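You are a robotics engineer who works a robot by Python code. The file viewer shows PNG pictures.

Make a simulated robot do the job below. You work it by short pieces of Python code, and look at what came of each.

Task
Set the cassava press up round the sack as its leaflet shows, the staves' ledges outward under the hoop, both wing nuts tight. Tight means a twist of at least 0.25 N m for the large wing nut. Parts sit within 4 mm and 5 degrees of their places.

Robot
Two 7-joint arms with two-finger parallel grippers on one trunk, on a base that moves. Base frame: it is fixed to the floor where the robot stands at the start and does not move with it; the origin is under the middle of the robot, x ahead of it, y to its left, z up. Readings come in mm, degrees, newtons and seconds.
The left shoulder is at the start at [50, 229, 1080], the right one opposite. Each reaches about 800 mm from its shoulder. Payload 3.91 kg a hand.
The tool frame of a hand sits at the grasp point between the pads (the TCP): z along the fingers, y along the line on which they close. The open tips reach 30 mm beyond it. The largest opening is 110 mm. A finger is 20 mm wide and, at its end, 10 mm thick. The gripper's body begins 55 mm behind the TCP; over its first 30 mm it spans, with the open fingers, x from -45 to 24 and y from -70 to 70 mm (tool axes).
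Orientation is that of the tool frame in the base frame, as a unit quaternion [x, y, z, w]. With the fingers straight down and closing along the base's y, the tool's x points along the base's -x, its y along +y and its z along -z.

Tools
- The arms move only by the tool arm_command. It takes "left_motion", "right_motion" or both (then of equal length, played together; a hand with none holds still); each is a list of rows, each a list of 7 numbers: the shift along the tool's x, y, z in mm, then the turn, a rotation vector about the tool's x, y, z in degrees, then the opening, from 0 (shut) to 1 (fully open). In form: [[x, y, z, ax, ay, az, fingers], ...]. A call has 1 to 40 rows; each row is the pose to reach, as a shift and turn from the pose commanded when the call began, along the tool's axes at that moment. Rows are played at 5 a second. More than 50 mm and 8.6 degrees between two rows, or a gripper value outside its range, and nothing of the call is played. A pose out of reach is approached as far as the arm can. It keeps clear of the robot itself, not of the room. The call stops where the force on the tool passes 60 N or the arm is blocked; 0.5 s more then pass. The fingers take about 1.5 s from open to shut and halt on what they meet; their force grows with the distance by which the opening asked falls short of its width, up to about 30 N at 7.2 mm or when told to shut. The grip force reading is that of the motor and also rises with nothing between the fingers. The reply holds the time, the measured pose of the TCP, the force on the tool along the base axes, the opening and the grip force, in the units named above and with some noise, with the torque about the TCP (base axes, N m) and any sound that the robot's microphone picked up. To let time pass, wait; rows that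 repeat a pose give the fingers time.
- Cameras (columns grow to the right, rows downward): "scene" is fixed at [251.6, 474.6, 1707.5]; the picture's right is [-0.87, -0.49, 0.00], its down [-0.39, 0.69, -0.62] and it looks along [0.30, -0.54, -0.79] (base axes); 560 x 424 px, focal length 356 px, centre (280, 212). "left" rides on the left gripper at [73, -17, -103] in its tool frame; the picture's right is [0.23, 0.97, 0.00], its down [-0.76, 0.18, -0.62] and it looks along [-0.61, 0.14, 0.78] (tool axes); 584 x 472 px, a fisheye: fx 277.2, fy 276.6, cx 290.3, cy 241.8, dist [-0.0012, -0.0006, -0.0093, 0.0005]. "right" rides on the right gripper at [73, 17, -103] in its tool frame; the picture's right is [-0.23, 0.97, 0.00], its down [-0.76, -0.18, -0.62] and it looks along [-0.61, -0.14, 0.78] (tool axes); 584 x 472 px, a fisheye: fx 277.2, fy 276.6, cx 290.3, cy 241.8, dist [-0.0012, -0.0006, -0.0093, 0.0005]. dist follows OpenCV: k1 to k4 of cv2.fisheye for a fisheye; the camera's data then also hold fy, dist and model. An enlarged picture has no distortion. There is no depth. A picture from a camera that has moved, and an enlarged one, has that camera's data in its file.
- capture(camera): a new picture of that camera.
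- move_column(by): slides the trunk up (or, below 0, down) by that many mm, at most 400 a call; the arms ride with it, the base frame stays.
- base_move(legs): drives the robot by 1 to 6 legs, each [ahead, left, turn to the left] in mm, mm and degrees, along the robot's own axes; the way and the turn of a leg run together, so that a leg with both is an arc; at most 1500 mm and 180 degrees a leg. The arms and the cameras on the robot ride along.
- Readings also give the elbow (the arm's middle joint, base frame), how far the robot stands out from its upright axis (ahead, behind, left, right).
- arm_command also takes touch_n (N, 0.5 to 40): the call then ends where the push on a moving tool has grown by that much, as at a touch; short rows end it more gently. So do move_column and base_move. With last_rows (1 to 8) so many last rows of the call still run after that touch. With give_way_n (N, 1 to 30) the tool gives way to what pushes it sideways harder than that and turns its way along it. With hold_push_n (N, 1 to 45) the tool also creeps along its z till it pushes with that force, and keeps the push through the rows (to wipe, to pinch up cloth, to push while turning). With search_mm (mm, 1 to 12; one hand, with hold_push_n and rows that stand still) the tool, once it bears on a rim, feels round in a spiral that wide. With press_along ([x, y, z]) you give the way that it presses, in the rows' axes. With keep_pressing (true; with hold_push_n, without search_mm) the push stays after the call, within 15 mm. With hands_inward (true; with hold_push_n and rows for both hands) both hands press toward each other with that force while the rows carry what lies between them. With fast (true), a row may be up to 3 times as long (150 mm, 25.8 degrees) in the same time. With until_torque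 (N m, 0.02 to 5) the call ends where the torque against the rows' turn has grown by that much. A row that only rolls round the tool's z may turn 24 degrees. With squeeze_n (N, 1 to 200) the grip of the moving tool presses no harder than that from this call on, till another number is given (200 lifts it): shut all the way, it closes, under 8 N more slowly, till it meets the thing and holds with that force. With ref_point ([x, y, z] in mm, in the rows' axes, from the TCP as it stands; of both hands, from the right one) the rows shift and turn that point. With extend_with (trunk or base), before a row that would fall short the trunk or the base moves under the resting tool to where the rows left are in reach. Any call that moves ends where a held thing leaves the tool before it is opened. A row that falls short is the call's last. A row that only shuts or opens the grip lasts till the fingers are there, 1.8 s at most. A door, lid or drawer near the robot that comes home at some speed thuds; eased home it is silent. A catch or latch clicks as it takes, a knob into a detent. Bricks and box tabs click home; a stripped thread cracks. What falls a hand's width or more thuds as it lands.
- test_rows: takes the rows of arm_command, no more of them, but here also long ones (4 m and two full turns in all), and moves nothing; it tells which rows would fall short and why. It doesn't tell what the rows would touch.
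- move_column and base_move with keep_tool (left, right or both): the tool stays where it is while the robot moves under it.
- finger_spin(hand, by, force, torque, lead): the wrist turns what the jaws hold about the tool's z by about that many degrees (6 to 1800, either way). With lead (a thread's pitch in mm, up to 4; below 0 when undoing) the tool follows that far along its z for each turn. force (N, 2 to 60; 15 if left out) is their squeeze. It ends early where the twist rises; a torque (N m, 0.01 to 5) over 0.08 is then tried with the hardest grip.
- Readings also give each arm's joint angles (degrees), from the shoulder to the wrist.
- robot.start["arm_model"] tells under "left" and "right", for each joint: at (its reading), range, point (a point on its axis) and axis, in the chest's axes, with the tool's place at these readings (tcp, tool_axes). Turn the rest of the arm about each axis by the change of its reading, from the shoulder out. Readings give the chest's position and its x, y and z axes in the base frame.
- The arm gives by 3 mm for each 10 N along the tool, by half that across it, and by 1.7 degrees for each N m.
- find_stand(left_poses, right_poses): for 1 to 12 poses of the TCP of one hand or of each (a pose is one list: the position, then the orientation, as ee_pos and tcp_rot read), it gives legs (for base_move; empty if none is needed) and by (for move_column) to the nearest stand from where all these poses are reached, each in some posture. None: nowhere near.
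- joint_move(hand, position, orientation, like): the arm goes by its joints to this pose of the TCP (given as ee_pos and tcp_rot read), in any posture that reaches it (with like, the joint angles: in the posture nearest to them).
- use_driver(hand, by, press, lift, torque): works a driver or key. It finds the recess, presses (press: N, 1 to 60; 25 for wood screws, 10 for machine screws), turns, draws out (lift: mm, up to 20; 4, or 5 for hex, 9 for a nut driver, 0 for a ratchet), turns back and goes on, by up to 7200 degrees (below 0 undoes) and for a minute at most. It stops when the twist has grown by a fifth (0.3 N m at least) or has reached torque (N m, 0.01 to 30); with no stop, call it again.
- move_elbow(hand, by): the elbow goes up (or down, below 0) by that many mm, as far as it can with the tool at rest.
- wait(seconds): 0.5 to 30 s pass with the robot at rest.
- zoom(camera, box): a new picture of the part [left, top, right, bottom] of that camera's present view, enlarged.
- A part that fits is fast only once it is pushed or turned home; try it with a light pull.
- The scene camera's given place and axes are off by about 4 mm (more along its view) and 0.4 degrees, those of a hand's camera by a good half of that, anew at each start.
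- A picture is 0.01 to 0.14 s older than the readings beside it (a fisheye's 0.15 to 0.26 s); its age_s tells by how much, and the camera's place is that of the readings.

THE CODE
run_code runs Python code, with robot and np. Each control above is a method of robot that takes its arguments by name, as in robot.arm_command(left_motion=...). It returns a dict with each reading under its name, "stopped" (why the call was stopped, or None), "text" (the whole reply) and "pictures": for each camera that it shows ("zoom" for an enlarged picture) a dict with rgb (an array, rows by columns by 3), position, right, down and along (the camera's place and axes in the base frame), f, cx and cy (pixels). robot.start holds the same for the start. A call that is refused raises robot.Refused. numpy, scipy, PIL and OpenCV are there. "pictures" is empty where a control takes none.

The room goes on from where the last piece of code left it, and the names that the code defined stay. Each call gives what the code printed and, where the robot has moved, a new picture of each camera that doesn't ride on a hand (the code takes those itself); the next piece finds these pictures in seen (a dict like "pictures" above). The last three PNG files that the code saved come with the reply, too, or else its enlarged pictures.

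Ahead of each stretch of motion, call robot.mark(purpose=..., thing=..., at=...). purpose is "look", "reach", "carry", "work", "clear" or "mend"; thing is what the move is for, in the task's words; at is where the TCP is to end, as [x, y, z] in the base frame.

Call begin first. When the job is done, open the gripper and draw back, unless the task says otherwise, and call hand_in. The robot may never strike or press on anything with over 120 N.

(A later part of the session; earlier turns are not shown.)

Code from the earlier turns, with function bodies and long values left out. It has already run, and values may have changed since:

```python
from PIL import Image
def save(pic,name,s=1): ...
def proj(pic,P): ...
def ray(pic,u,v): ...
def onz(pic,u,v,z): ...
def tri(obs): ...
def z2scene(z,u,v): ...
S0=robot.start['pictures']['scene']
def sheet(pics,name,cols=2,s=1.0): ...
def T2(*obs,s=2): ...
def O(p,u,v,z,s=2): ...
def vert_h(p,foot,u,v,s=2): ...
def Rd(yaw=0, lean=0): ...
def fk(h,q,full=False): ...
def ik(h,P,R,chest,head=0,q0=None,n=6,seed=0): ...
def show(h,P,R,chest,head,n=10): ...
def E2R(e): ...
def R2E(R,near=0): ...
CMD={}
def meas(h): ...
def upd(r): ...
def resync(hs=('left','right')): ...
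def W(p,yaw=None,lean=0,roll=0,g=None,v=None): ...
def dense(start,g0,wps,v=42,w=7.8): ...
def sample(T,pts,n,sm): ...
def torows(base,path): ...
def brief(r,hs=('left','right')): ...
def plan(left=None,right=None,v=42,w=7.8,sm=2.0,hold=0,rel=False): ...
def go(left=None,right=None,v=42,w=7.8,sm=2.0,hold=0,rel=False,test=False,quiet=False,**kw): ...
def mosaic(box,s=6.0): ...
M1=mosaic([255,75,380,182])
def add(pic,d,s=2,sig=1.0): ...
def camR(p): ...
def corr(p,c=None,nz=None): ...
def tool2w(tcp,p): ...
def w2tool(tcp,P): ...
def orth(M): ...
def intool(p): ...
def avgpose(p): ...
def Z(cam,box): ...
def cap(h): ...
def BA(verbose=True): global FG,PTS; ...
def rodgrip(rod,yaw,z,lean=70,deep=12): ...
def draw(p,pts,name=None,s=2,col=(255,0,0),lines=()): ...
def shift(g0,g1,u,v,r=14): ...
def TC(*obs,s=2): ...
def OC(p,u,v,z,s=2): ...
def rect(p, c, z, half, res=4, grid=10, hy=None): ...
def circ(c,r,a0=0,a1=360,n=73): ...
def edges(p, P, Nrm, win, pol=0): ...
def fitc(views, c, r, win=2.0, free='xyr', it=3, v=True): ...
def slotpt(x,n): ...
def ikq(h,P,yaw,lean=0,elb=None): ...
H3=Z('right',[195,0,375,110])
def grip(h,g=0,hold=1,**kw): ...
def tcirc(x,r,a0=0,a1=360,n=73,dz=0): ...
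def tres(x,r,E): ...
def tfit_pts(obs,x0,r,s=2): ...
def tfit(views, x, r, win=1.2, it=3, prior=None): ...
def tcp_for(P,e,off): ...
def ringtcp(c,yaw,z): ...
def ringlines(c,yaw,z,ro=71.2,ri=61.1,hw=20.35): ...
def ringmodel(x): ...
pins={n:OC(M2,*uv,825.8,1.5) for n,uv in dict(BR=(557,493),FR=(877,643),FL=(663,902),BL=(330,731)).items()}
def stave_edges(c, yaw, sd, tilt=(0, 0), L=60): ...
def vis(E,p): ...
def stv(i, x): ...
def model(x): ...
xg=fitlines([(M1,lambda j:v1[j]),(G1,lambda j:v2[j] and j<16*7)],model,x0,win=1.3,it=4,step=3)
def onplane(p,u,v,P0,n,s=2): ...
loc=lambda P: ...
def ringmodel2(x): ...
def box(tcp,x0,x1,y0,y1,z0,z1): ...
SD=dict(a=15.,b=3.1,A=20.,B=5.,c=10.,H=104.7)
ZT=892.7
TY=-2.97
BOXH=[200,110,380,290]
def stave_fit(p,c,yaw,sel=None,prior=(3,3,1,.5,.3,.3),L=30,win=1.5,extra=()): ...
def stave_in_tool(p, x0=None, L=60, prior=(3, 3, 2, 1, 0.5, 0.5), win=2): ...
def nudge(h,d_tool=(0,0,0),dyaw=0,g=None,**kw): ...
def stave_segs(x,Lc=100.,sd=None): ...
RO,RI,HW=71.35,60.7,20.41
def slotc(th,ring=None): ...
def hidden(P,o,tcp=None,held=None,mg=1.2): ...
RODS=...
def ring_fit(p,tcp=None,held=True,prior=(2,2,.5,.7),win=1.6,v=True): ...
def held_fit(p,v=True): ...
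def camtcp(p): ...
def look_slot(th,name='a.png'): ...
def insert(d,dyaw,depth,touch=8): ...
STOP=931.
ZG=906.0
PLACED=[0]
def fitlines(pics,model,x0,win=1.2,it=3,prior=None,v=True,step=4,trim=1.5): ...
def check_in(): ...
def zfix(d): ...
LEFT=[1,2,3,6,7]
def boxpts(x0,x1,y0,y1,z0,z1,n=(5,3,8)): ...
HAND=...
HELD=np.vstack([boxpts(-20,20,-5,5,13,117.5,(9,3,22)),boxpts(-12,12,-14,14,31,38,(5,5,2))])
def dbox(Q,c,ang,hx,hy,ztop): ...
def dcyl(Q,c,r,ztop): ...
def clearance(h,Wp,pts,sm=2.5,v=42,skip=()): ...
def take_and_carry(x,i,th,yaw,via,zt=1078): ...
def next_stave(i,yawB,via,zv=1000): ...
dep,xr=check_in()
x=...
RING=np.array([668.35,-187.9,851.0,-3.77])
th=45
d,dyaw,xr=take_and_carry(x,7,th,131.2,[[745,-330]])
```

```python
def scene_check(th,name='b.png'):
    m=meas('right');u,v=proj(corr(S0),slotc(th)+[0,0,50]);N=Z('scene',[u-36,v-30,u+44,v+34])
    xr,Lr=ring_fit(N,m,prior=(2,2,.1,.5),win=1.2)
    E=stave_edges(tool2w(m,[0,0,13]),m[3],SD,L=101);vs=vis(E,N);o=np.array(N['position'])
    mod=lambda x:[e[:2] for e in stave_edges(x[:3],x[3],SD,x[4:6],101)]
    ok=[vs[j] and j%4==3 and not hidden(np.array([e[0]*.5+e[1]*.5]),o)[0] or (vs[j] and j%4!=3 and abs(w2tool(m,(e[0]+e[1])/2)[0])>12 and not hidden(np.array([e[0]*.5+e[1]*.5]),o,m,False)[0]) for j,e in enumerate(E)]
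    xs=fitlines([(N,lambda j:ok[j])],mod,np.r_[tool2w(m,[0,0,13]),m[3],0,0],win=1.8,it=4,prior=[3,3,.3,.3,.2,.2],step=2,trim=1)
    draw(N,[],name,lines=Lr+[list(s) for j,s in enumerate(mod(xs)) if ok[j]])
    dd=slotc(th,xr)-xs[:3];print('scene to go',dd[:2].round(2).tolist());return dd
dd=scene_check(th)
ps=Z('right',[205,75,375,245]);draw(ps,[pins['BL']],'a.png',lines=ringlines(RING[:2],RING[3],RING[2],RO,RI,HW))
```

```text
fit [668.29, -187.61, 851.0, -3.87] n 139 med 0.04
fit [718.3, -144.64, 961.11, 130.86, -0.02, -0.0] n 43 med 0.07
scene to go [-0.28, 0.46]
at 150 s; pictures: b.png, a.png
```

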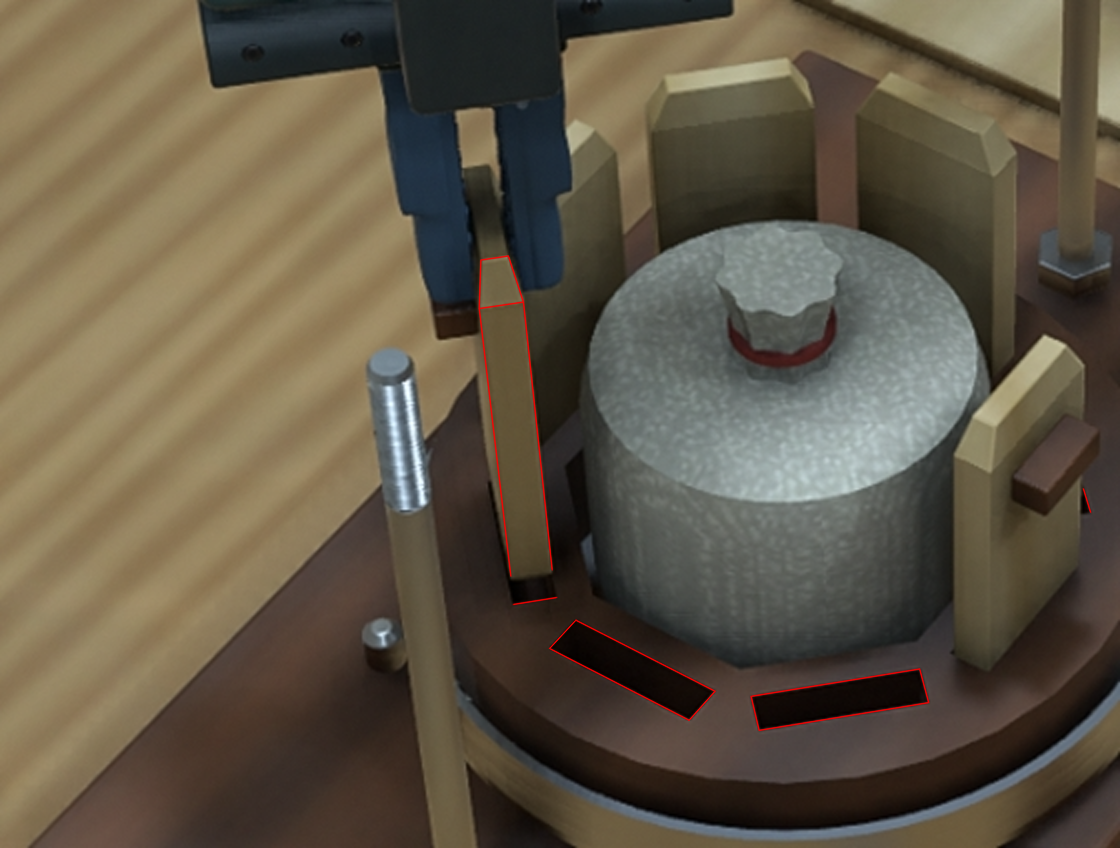

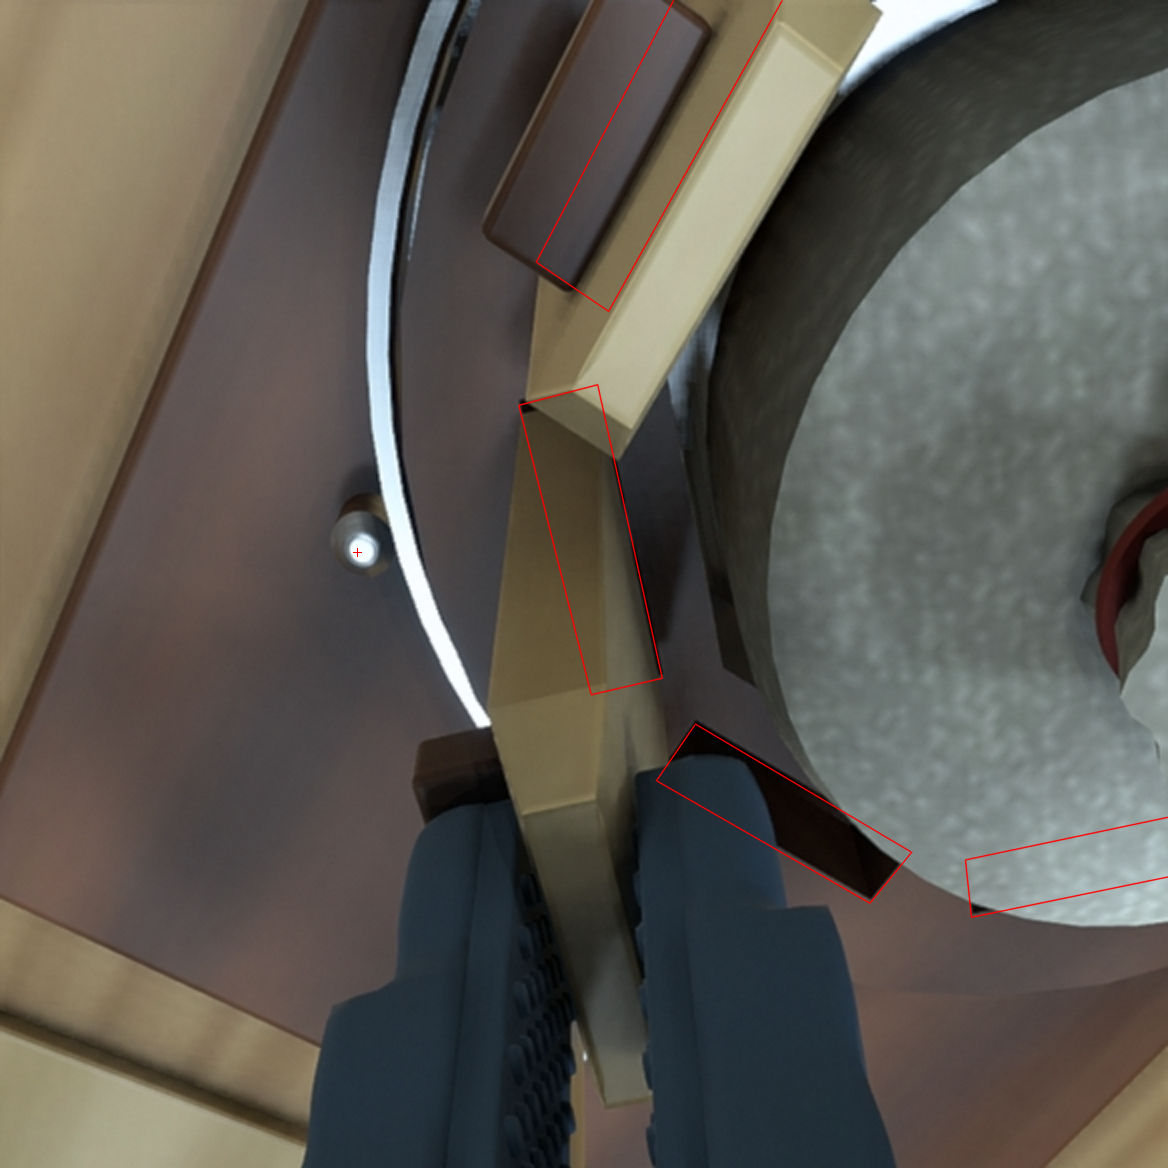

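```python
r=insert(zfix([-.3,.55]),dyaw*.7,29)
dep,xr=check_in()
if dep>23.3:
    PLACED.append(th)
    x=next_stave(1,True,via=[[738,-310]])
```

```text
t 153.2 stopped: stopped in row 11 (right hand): the force on the tool changed by as much as was asked; the commanded pose now lies on the row's line, as far along as the tool got
  right [ 716.5 -143.9  942.8  131.3   -0.    -0.3] F [-0.4  0.6  1.2] T [-0.01, -0.01, -0.03] w 8.8 gf 30.2 q [89, 4, -88, 70, 89, -91, -67]
  >> right joints allow a turn about the tool's z of: [240.0, -100.0] | stops so far: 1 | stopped in row 11 (right hand): the force on the tool changed by as much as was asked; the commanded pose now lies on the row's line, as far along as the tool got
depth 25.7
ring hidden
fit [-1.09, -0.04, -13.0, -0.0, 0.04, -0.04] n 60 med 0.1
seated depth by picture 25.7
clearance {'sack': 11.7, 'p0': 19.9, 's2': 21.0}
t 157.8 stopped: None
  right [ 693.7 -510.6  904.9  177.1   -0.1   -0.2] F [0.7 1.2 0.4] T [0.0, 0.0, 0.02] w 21.9 gf 0.1 q [84, 58, -87, 92, 87, -87, -145]
  >> right joints allow a turn about the tool's z of: [310.0, -20.0] | stops so far: 1
fit [-0.09, -0.18, -12.6, -0.32, 0.2, -0.07] n 59 med 0.09
at 158 s; pictures: scene, a.png
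```

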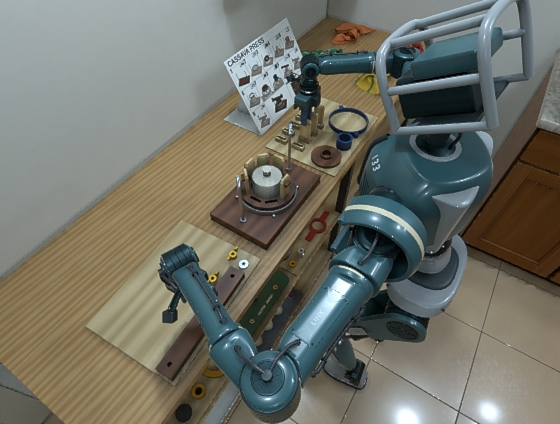

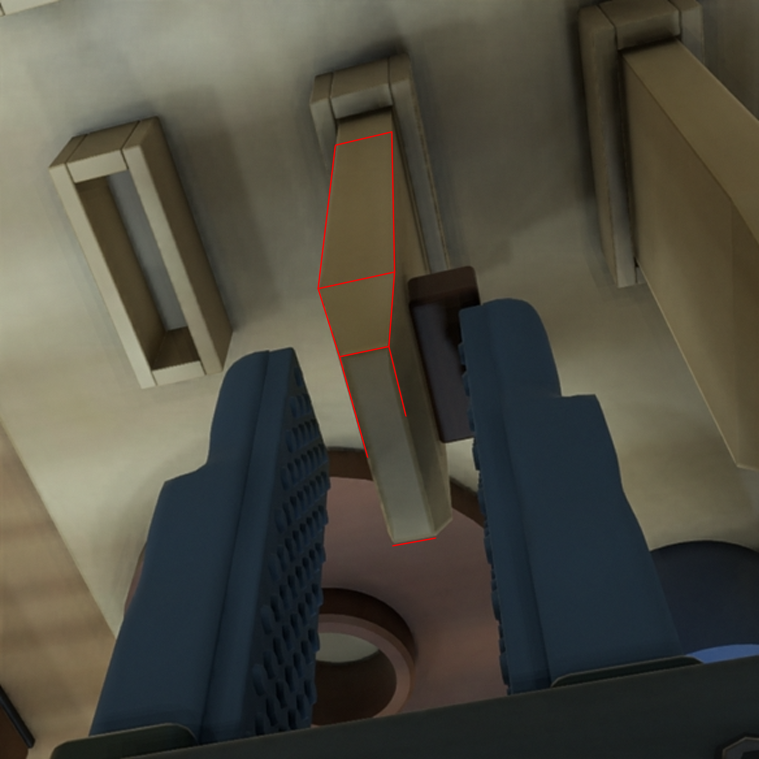

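```python
RING=np.array([668.3,-187.7,851.0,-3.8])
th=225
d,dyaw,xr=take_and_carry(x,1,th,131.2,[[592,-345],[590,-258]],zt=1066)
```

```text
clearance {'sack': 11.0, 'p180': 9.7, 'p270': 9.7, 's2': 21.1}
18 rows: every row is in reach
t 159.4 stopped: None
  right [ 694.9 -510.9  906.2  177.1   -0.1   -0.2] F [ 0.7 -0.3 -0.6] T [0.02, 0.0, 0.0] w 9.1 gf 29.3 q [84, 58, -87, 92, 87, -87, -145]
  >> right joints allow a turn about the tool's z of: [310.0, -20.0] | stops so far: 1
t 163.3 stopped: None
  right [ 620.7 -232.2  973.2  131.3   -0.     0. ] F [ 0.6 -1.1 -0.2] T [-0.01, 0.0, -0.01] w 9.1 gf 29.9 q [94, 26, -89, 106, 94, -92, -53]
  >> right joints allow a turn about the tool's z of: [250.0, -120.0] | stops so far: 1
fit [0.42, -0.09, -12.99, -0.01, 0.53, -0.01] n 60 med 0.05
ring hidden
foot in tool [-0.44, 0.88, 117.48] to go [-0.67, 1.79, -5.3] dyaw -0.1
at 163 s; pictures: scene, a.png
```

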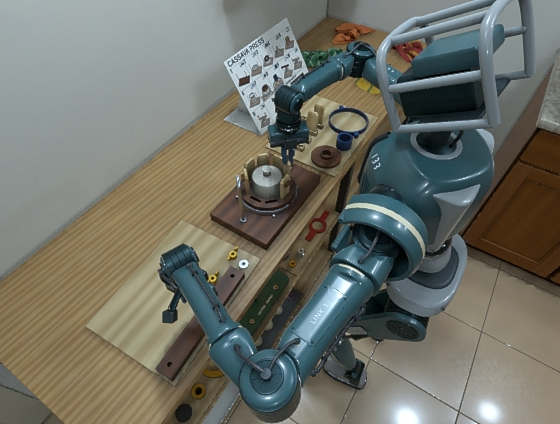

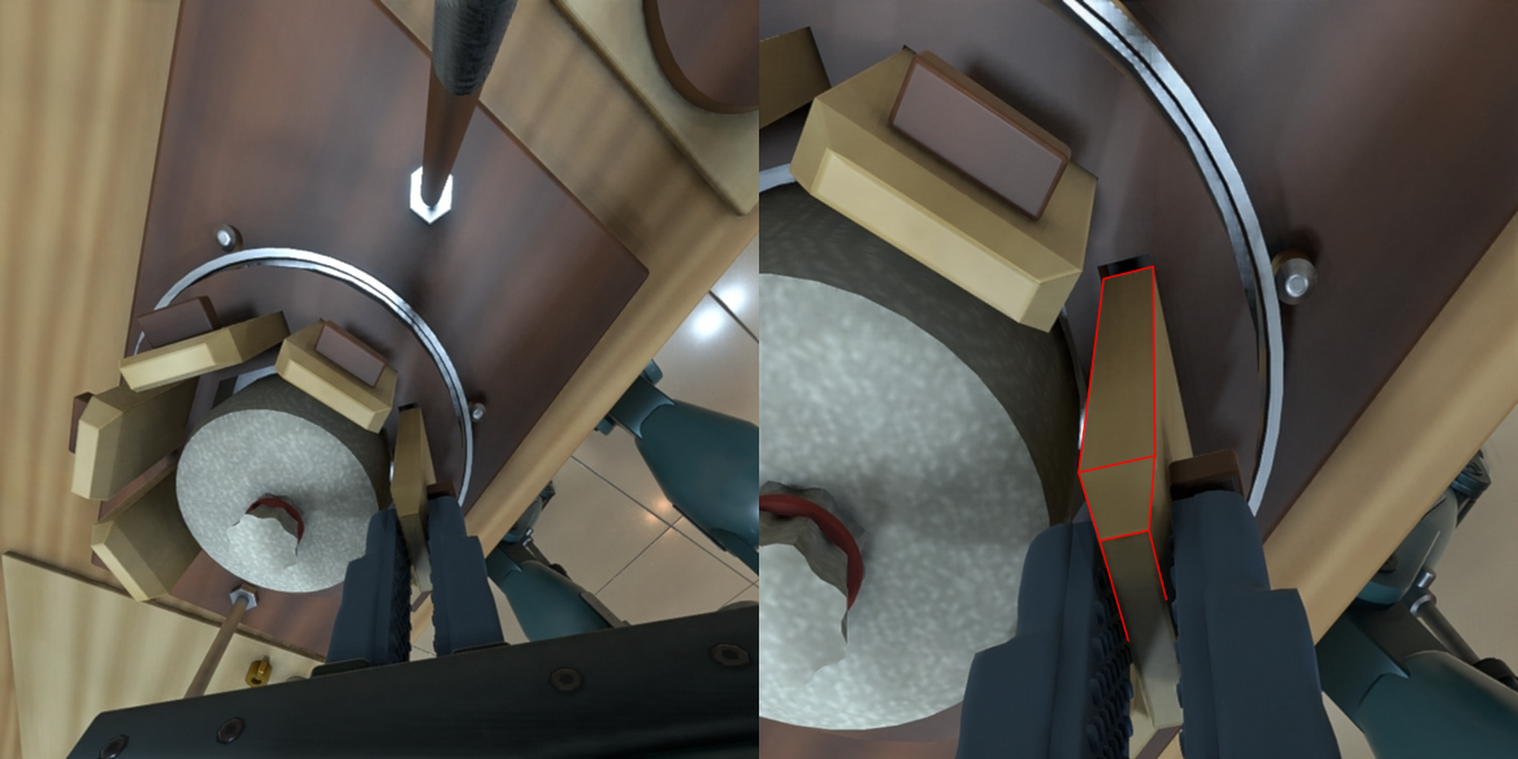

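```python
ps=Z('right',[255,105,315,160]);tc=camtcp(ps)
foot,xh,Lh=held_fit(Z('right',[205,75,375,245]))
draw(ps,[],'a.png',lines=ringlines(RING[:2],RING[3],RING[2],RO,RI,HW)+[[tool2w(tc,a),tool2w(tc,b)] for a,b in Lh])
dd=scene_check(th)
```

```text
fit [0.42, -0.12, -12.99, -0.02, 0.55, -0.01] n 57 med 0.04
fit [668.35, -187.59, 851.0, -3.87] n 128 med 0.05
fit [619.32, -232.56, 960.2, 131.22, 0.08, -0.02] n 30 med 0.11
scene to go [-0.7, 1.55]
at 163 s; pictures: a.png, b.png
```

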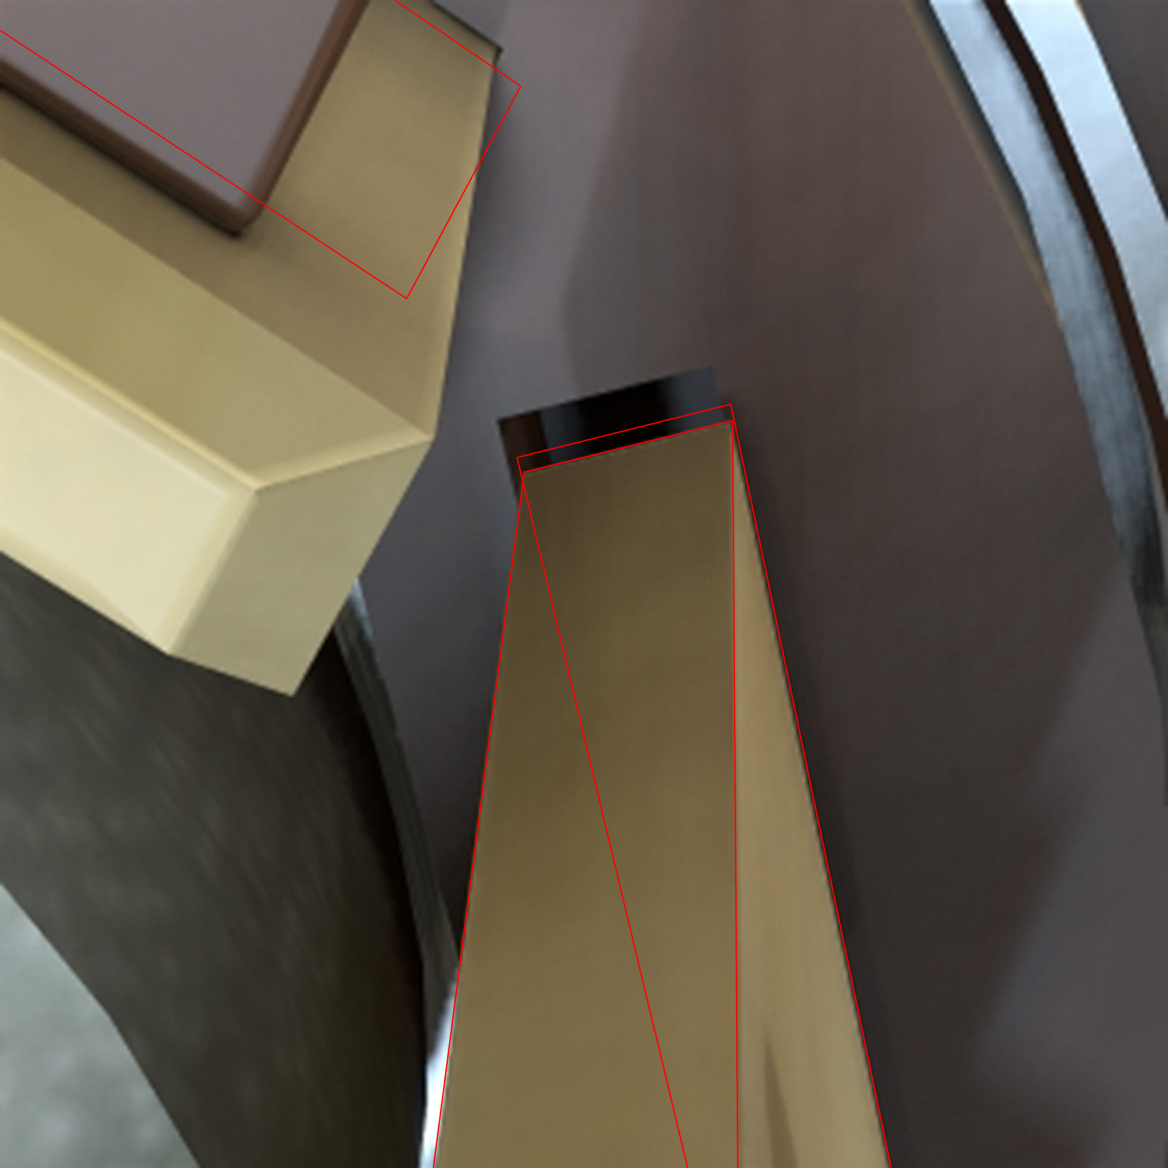

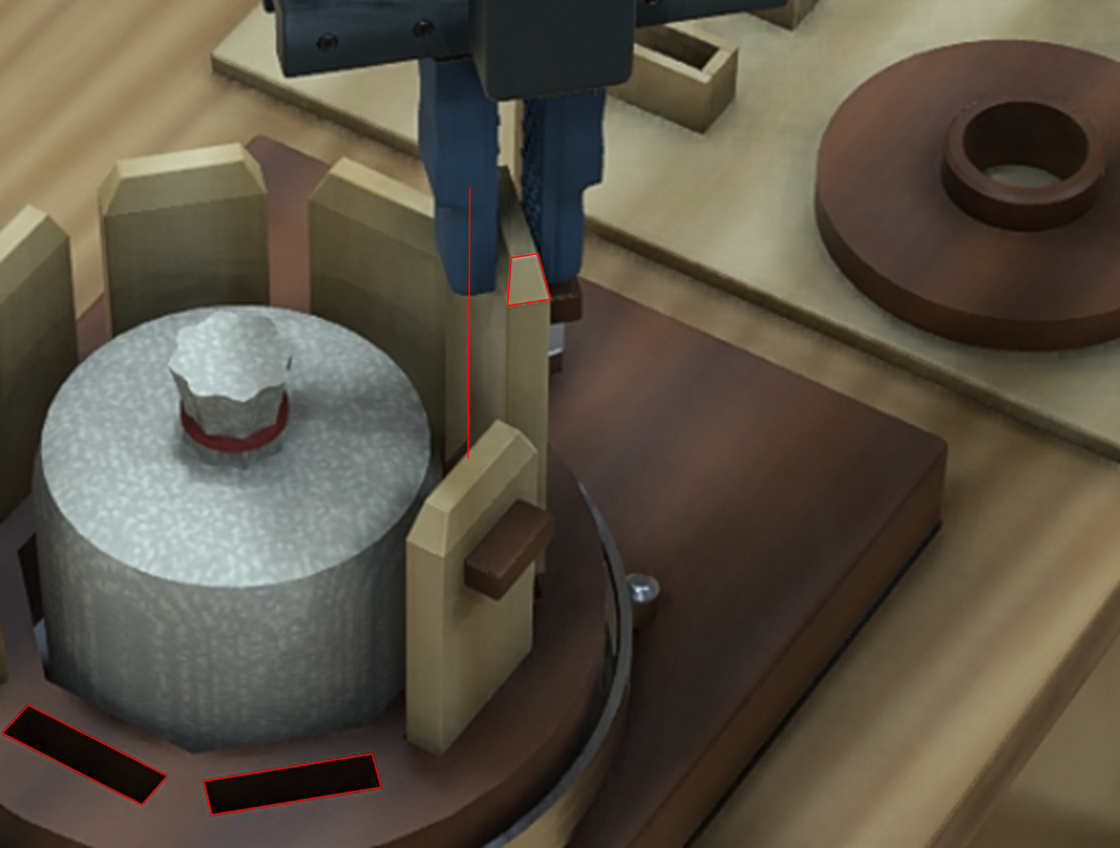

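```python
r=insert(zfix([.35,1.25]),-.1,29)
dep,xr=check_in()
if dep>23.3:
    PLACED.append(th)
    x=next_stave(2,True,via=[[598,-275],[600,-360]],zv=1008)
```

```text
t 165.5 stopped: None
  right [ 620.3 -230.7  944.2  131.3   -0.     0. ] F [-0.9 -0.9  5.8] T [-0.06, 0.03, -0.02] w 9.1 gf 30.1 q [92, 25, -92, 107, 91, -88, -52]
  >> right joints allow a turn about the tool's z of: [220.0, -120.0] | stops so far: 1
depth 24.3
fit [668.52, -187.51, 851.01, -3.87] n 6 med 0.06
fit [0.4, -0.16, -12.99, -0.02, 0.69, -0.01] n 59 med 0.07
seated depth by picture 24.9
clearance {'rod1': 14.1, 'sack': 9.0, 'p180': 18.3, 'p270': 19.7, 's3': 21.0}
t 171.0 stopped: None
  right [ 691.2 -562.3  906.8  176.9    0.3   -0.1] F [-0.5  0.7 -0.4] T [0.01, 0.0, 0.0] w 22.2 gf 0.1 q [85, 62, -89, 88, 88, -86, -153]
  >> right joints allow a turn about the tool's z of: [320.0, -10.0] | stops so far: 1
fit [-0.37, 0.41, -14.56, -0.31, 0.05, -0.01] n 60 med 0.05
at 171 s; pictures: scene, a.png
```

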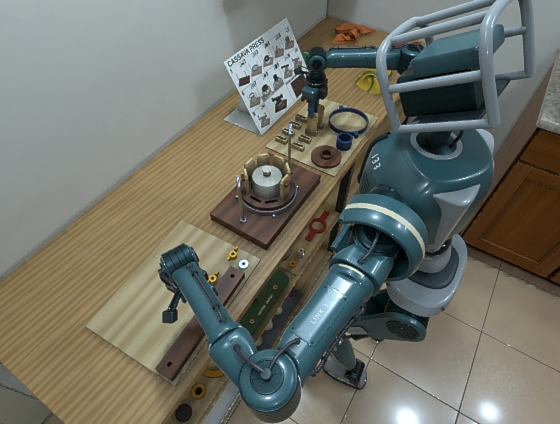

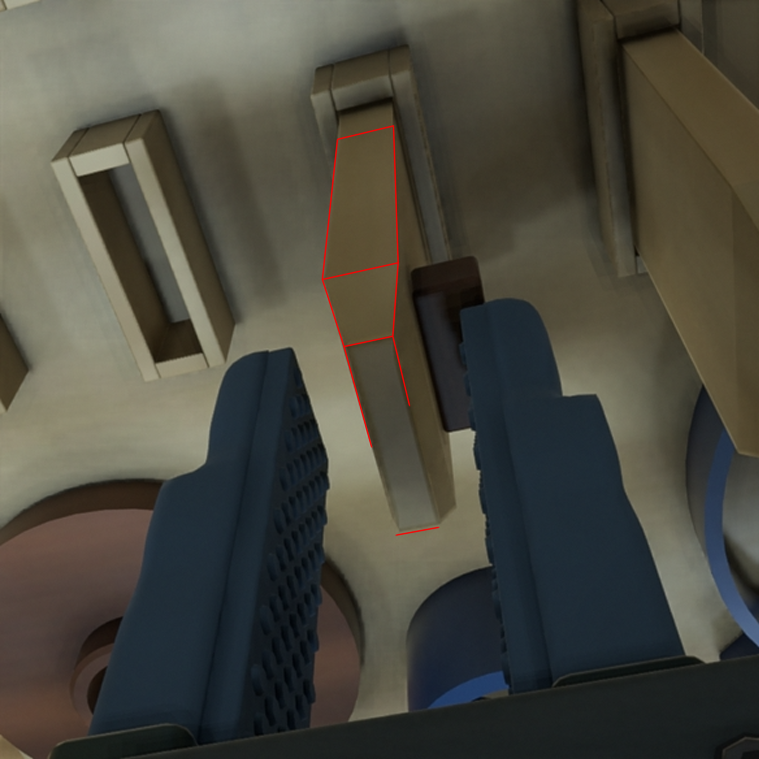

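```python
RING=np.array([668.35,-187.6,851.0,-3.85])
th=135
d,dyaw,xr=take_and_carry(x,2,th,41.15,[[592,-350],[600,-200]],zt=1074)
dd=scene_check(th)
```

```text
clearance {'sack': 11.0, 'p180': 8.1, 's3': 21.1}
28 rows: every row is in reach
t 172.6 stopped: None
  right [ 689.7 -562.3  906.5  176.8    0.5   -0.1] F [ 0.3 -1.   0.2] T [0.01, 0.0, -0.02] w 8.6 gf 29.7 q [84, 62, -89, 88, 88, -86, -153]
  >> right joints allow a turn about the tool's z of: [320.0, -10.0] | stops so far: 1
t 178.5 stopped: None
  right [ 625.8 -137.4  972.7   41.3   -0.3   -0. ] F [ 0.1  0.2 -0.2] T [0.03, -0.04, 0.0] w 8.6 gf 30.1 q [103, 8, -99, 93, 103, -82, 40]
  >> right joints allow a turn about the tool's z of: [160.0, -210.0] | stops so far: 1
fit [0.55, 0.03, -12.96, 0.01, -0.18, 0.22] n 61 med 0.06
ring hidden
foot in tool [-0.14, -0.3, 117.46] to go [-0.56, -0.46, -4.59] dyaw -0.15
fit [668.23, -187.17, 851.0, -4.03] n 89 med 0.04
fit [626.25, -137.89, 959.72, 41.31, 0.03, 0.13] n 64 med 0.08
scene to go [-1.31, 0.57]
at 179 s; pictures: scene, a.png, b.png
```

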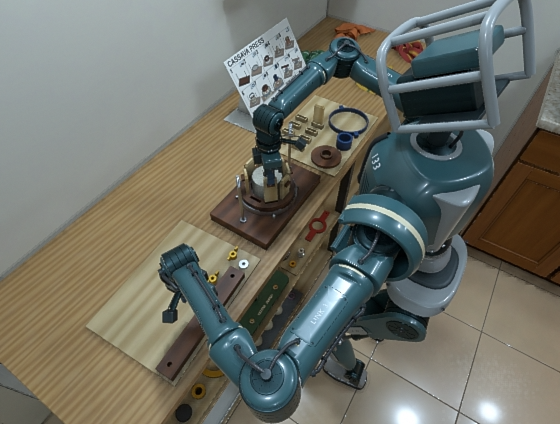

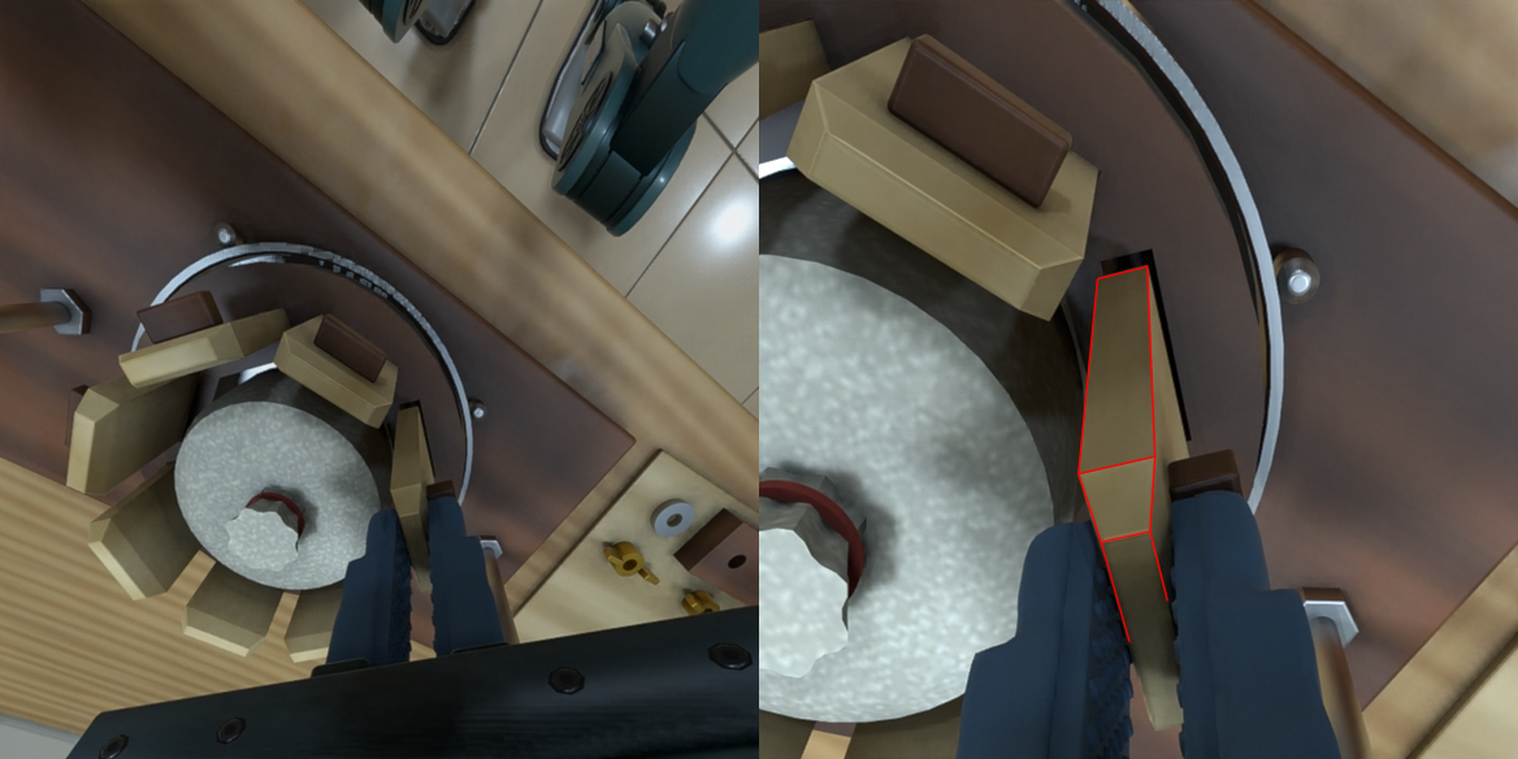

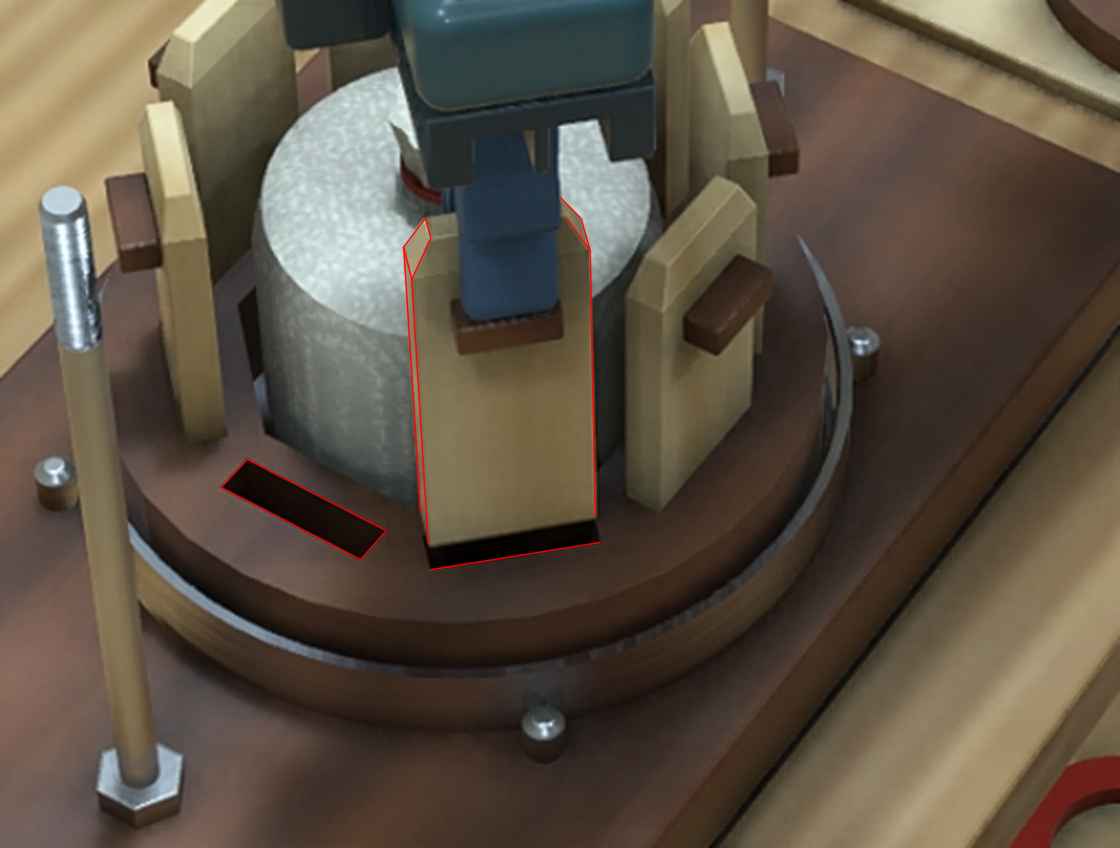

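```python
RING=np.array([668.25,-187.2,851.0,-4.0])
r=insert(zfix([-1.1,.4]),-.3,29)
dep,xr=check_in()
if dep>23.3:
    PLACED.append(th)
    x=next_stave(3,False,via=[[598,-250],[600,-360]],zv=1003)
```

```text
t 180.7 stopped: None
  right [ 624.4 -136.8  942.7   40.7   -0.2    0.1] F [-0.2 -1.1  2.9] T [-0.05, -0.02, 0.03] w 8.6 gf 30.1 q [100, 7, -101, 93, 100, -80, 41]
  >> right joints allow a turn about the tool's z of: [160.0, -210.0] | stops so far: 1
depth 25.8
ring hidden
fit [0.68, 0.05, -12.99, 0.01, -0.31, -0.04] n 60 med 0.06
seated depth by picture 25.3
clearance {'sack': 9.5, 'p180': 17.9}
t 186.4 stopped: None
  right [ 688.3 -615.4  906.6   -2.7   -0.2    0.2] F [ 1.1 -0.4 -0.1] T [-0.01, 0.01, -0.05] w 21.9 gf 0.2 q [98, 64, -108, 82, 95, -80, 17]
  >> right joints allow a turn about the tool's z of: [150.0, -190.0] | stops so far: 1
fit [-1.72, 0.11, -13.58, -0.53, 0.11, -0.01] n 55 med 0.08
at 186 s; pictures: scene, a.png
```

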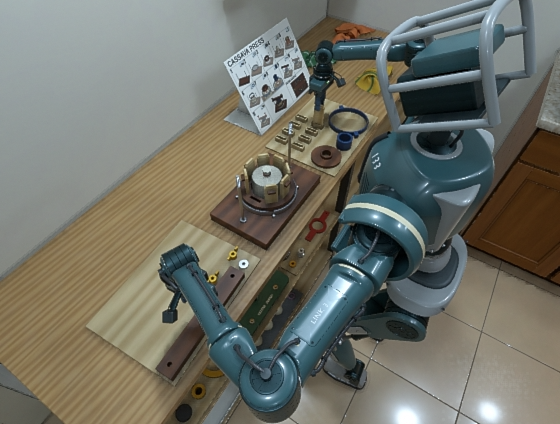

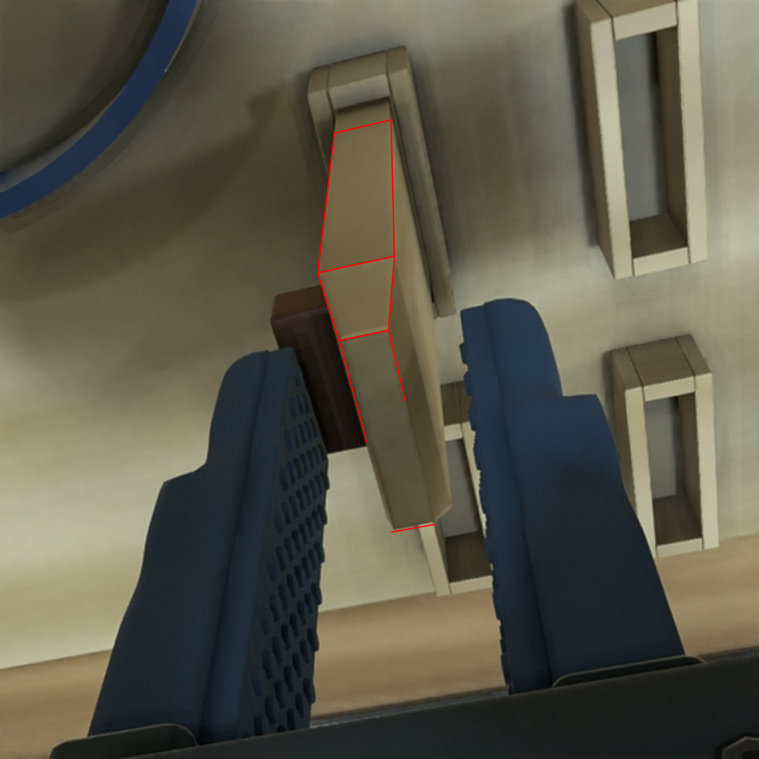

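```python
th=90;sc=slotc(th);t=sc+[0,0,122.7];yaw=176.0
def mk(c): return [W(c[:3]+[0,0,30],*c[3:],v=16),W([c[0]+10,c[1]+15,1040],25),W([735,-330,1078],110),W([700,-170,1078],165),W([sc[0],sc[1],1074],yaw),W([sc[0],sc[1],1050],yaw,v=22),W(t+[0,0,20],yaw),W(t,yaw,v=18)]
LEFT=[];cl=clearance('right',mk(CMD['right']),np.vstack([HAND,HELD]));print(cl)
assert min(cl.values())>4.5 and 'every row' in go(right=mk(CMD['right']),sm=2.5,test=True)['text']
robot.mark(purpose='reach',thing='stave',at=CMD['right'][:3].round(0).tolist())
nudge('right',[-x[0]*.8,x[1],.2],g=.15,sm=1,quiet=True);grip('right',0)
robot.mark(purpose='carry',thing='stave',at=t.round(0).tolist())
go(right=mk(CMD['right'].copy()),sm=2.5)
d,dyaw,xr=look_slot(th);dd=scene_check(th)
```

```text
{'rod0': 14.0, 'sack': 11.0, 'p45': 8.9, 'p135': 9.7}
31 rows: every row is in reach
t 188.0 stopped: None
  right [ 686.9 -613.9  905.4   -2.7   -0.2    0.2] F [-0.3 -0.1 -0.3] T [-0.02, -0.01, 0.02] w 8.6 gf 30.1 q [98, 65, -108, 83, 95, -80, 18]
  >> right joints allow a turn about the tool's z of: [150.0, -190.0] | stops so far: 1
t 194.5 stopped: None
  right [ 675.1 -120.8  974.1  176.     0.2   -0.2] F [-0.3  0.2 -1.3] T [0.04, -0.01, -0.01] w 8.6 gf 29.4 q [98, 3, -94, 78, 99, -87, -103]
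  >> right joints allow a turn about the tool's z of: [280.0, -70.0] | stops so far: 1
fit [0.53, 0.04, -13.0, -0.0, -0.45, -0.05] n 57 med 0.04
ring hidden
foot in tool [-0.62, -0.78, 117.49] to go [-1.42, -1.21, -5.9] dyaw 0.1
fit [668.28, -187.16, 851.0, -3.98] n 32 med 0.03
fit [674.03, -120.3, 961.1, 176.0, -0.1, 0.12] n 56 med 0.13
scene to go [-1.18, -1.0]
at 195 s; pictures: scene, a.png, b.png
```

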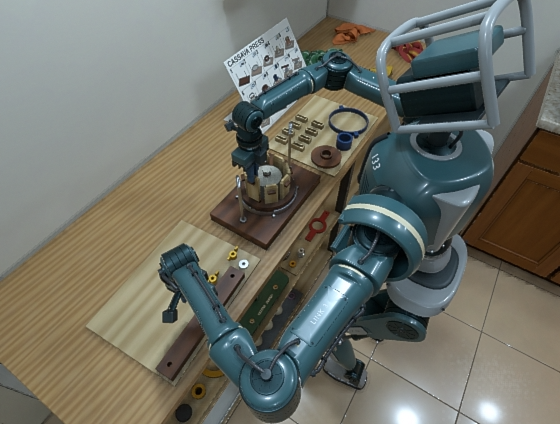

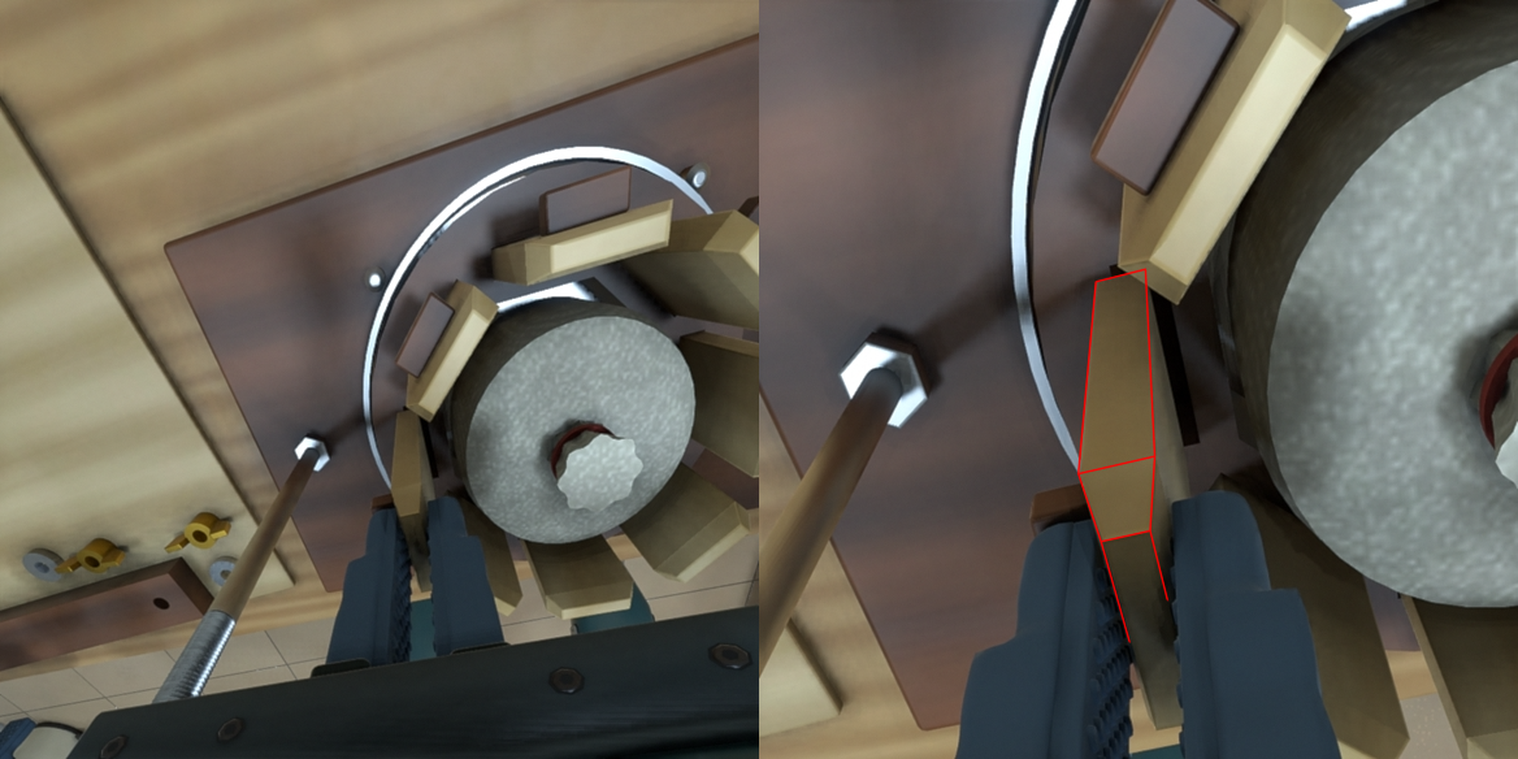

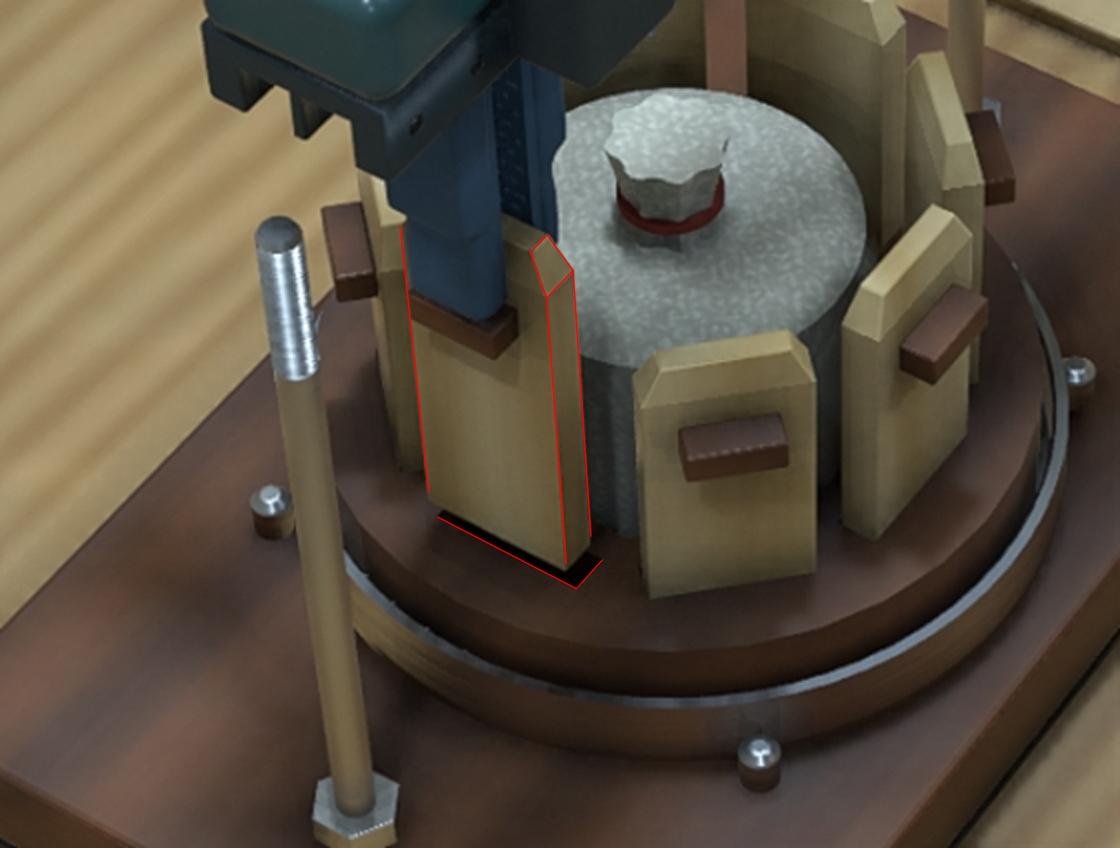

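```python
ps=Z('right',[265,110,335,185]);tc=camtcp(ps)
foot,xh,Lh=held_fit(Z('right',[205,75,375,245]))
draw(ps,[],'a.png',lines=ringlines(RING[:2],RING[3],RING[2],RO,RI,HW)[2:3]+[[tool2w(tc,a),tool2w(tc,b)] for a,b in Lh])
print(tc,meas('right'),CMD['right'])
```

```text
fit [0.54, 0.05, -13.0, 0.01, -0.46, -0.05] n 57 med 0.04
[ 675.1 -121.4  974.4  175.9    0.2   -0.2] [ 675.1 -120.8  974.1  176.     0.2   -0.2] [ 672.9 -121.3  973.7  176.     0.     0. ]
at 195 s; pictures: a.png
```

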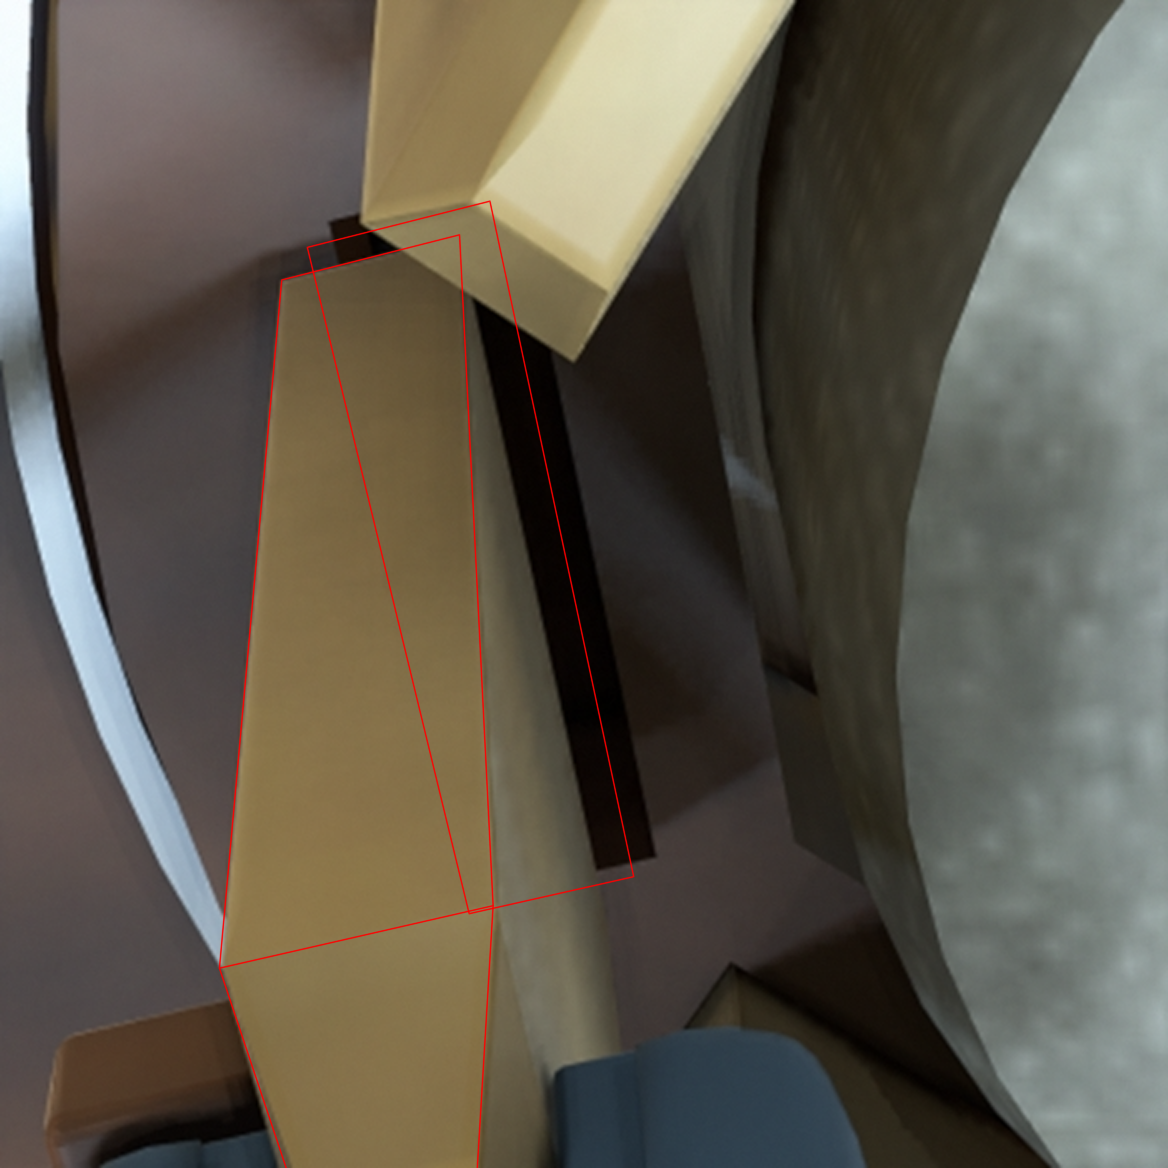

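```python
r=insert(zfix([-.8,-2.55]),0,29)
dep,xr=check_in()
hp=fitc([(H3,-150,120),(M1,0,360)],[588,-697,805],78,2.5,'xyzr',it=4)
hi=fitc([(H3,-150,120),(M1,0,360)],hp[:3],74.2,1.3,'r',it=3)
M5=mosaic([295,95,380,180])
Image.fromarray(rect(M5,(590,-697),hp[2],105,5)).save('a.png')
draw(H3,[],'b.png',lines=[circ(hp[:3],hp[3]),circ(hp[:3],hi[3])])
```

```text
t 197.3 stopped: stopped in row 11 (right hand): the force on the tool changed by as much as was asked; the commanded pose now lies on the row's line, as far along as the tool got
  right [ 673.9 -123.2  942.3  176.     0.1   -0.2] F [ 0.4  1.3 -0.3] T [-0.01, -0.08, -0.01] w 8.6 gf 29.7 q [95, 3, -96, 80, 96, -85, -102]
  >> right joints allow a turn about the tool's z of: [280.0, -70.0] | stops so far: 1 | stopped in row 11 (right hand): the force on the tool changed by as much as was asked; the commanded pose now lies on the row's line, as far along as the tool got
depth 26.2
ring hidden
fit [0.55, 0.12, -13.0, 0.01, -0.73, -0.0] n 59 med 0.12
seated depth by picture 26.2
circle [587.02, -697.58, 806.61, 78.04] n 119 med 0.31
circle [587.02, -697.58, 806.61, 73.76] n 78 med 0.32
at 197 s; pictures: scene, a.png, b.png
```

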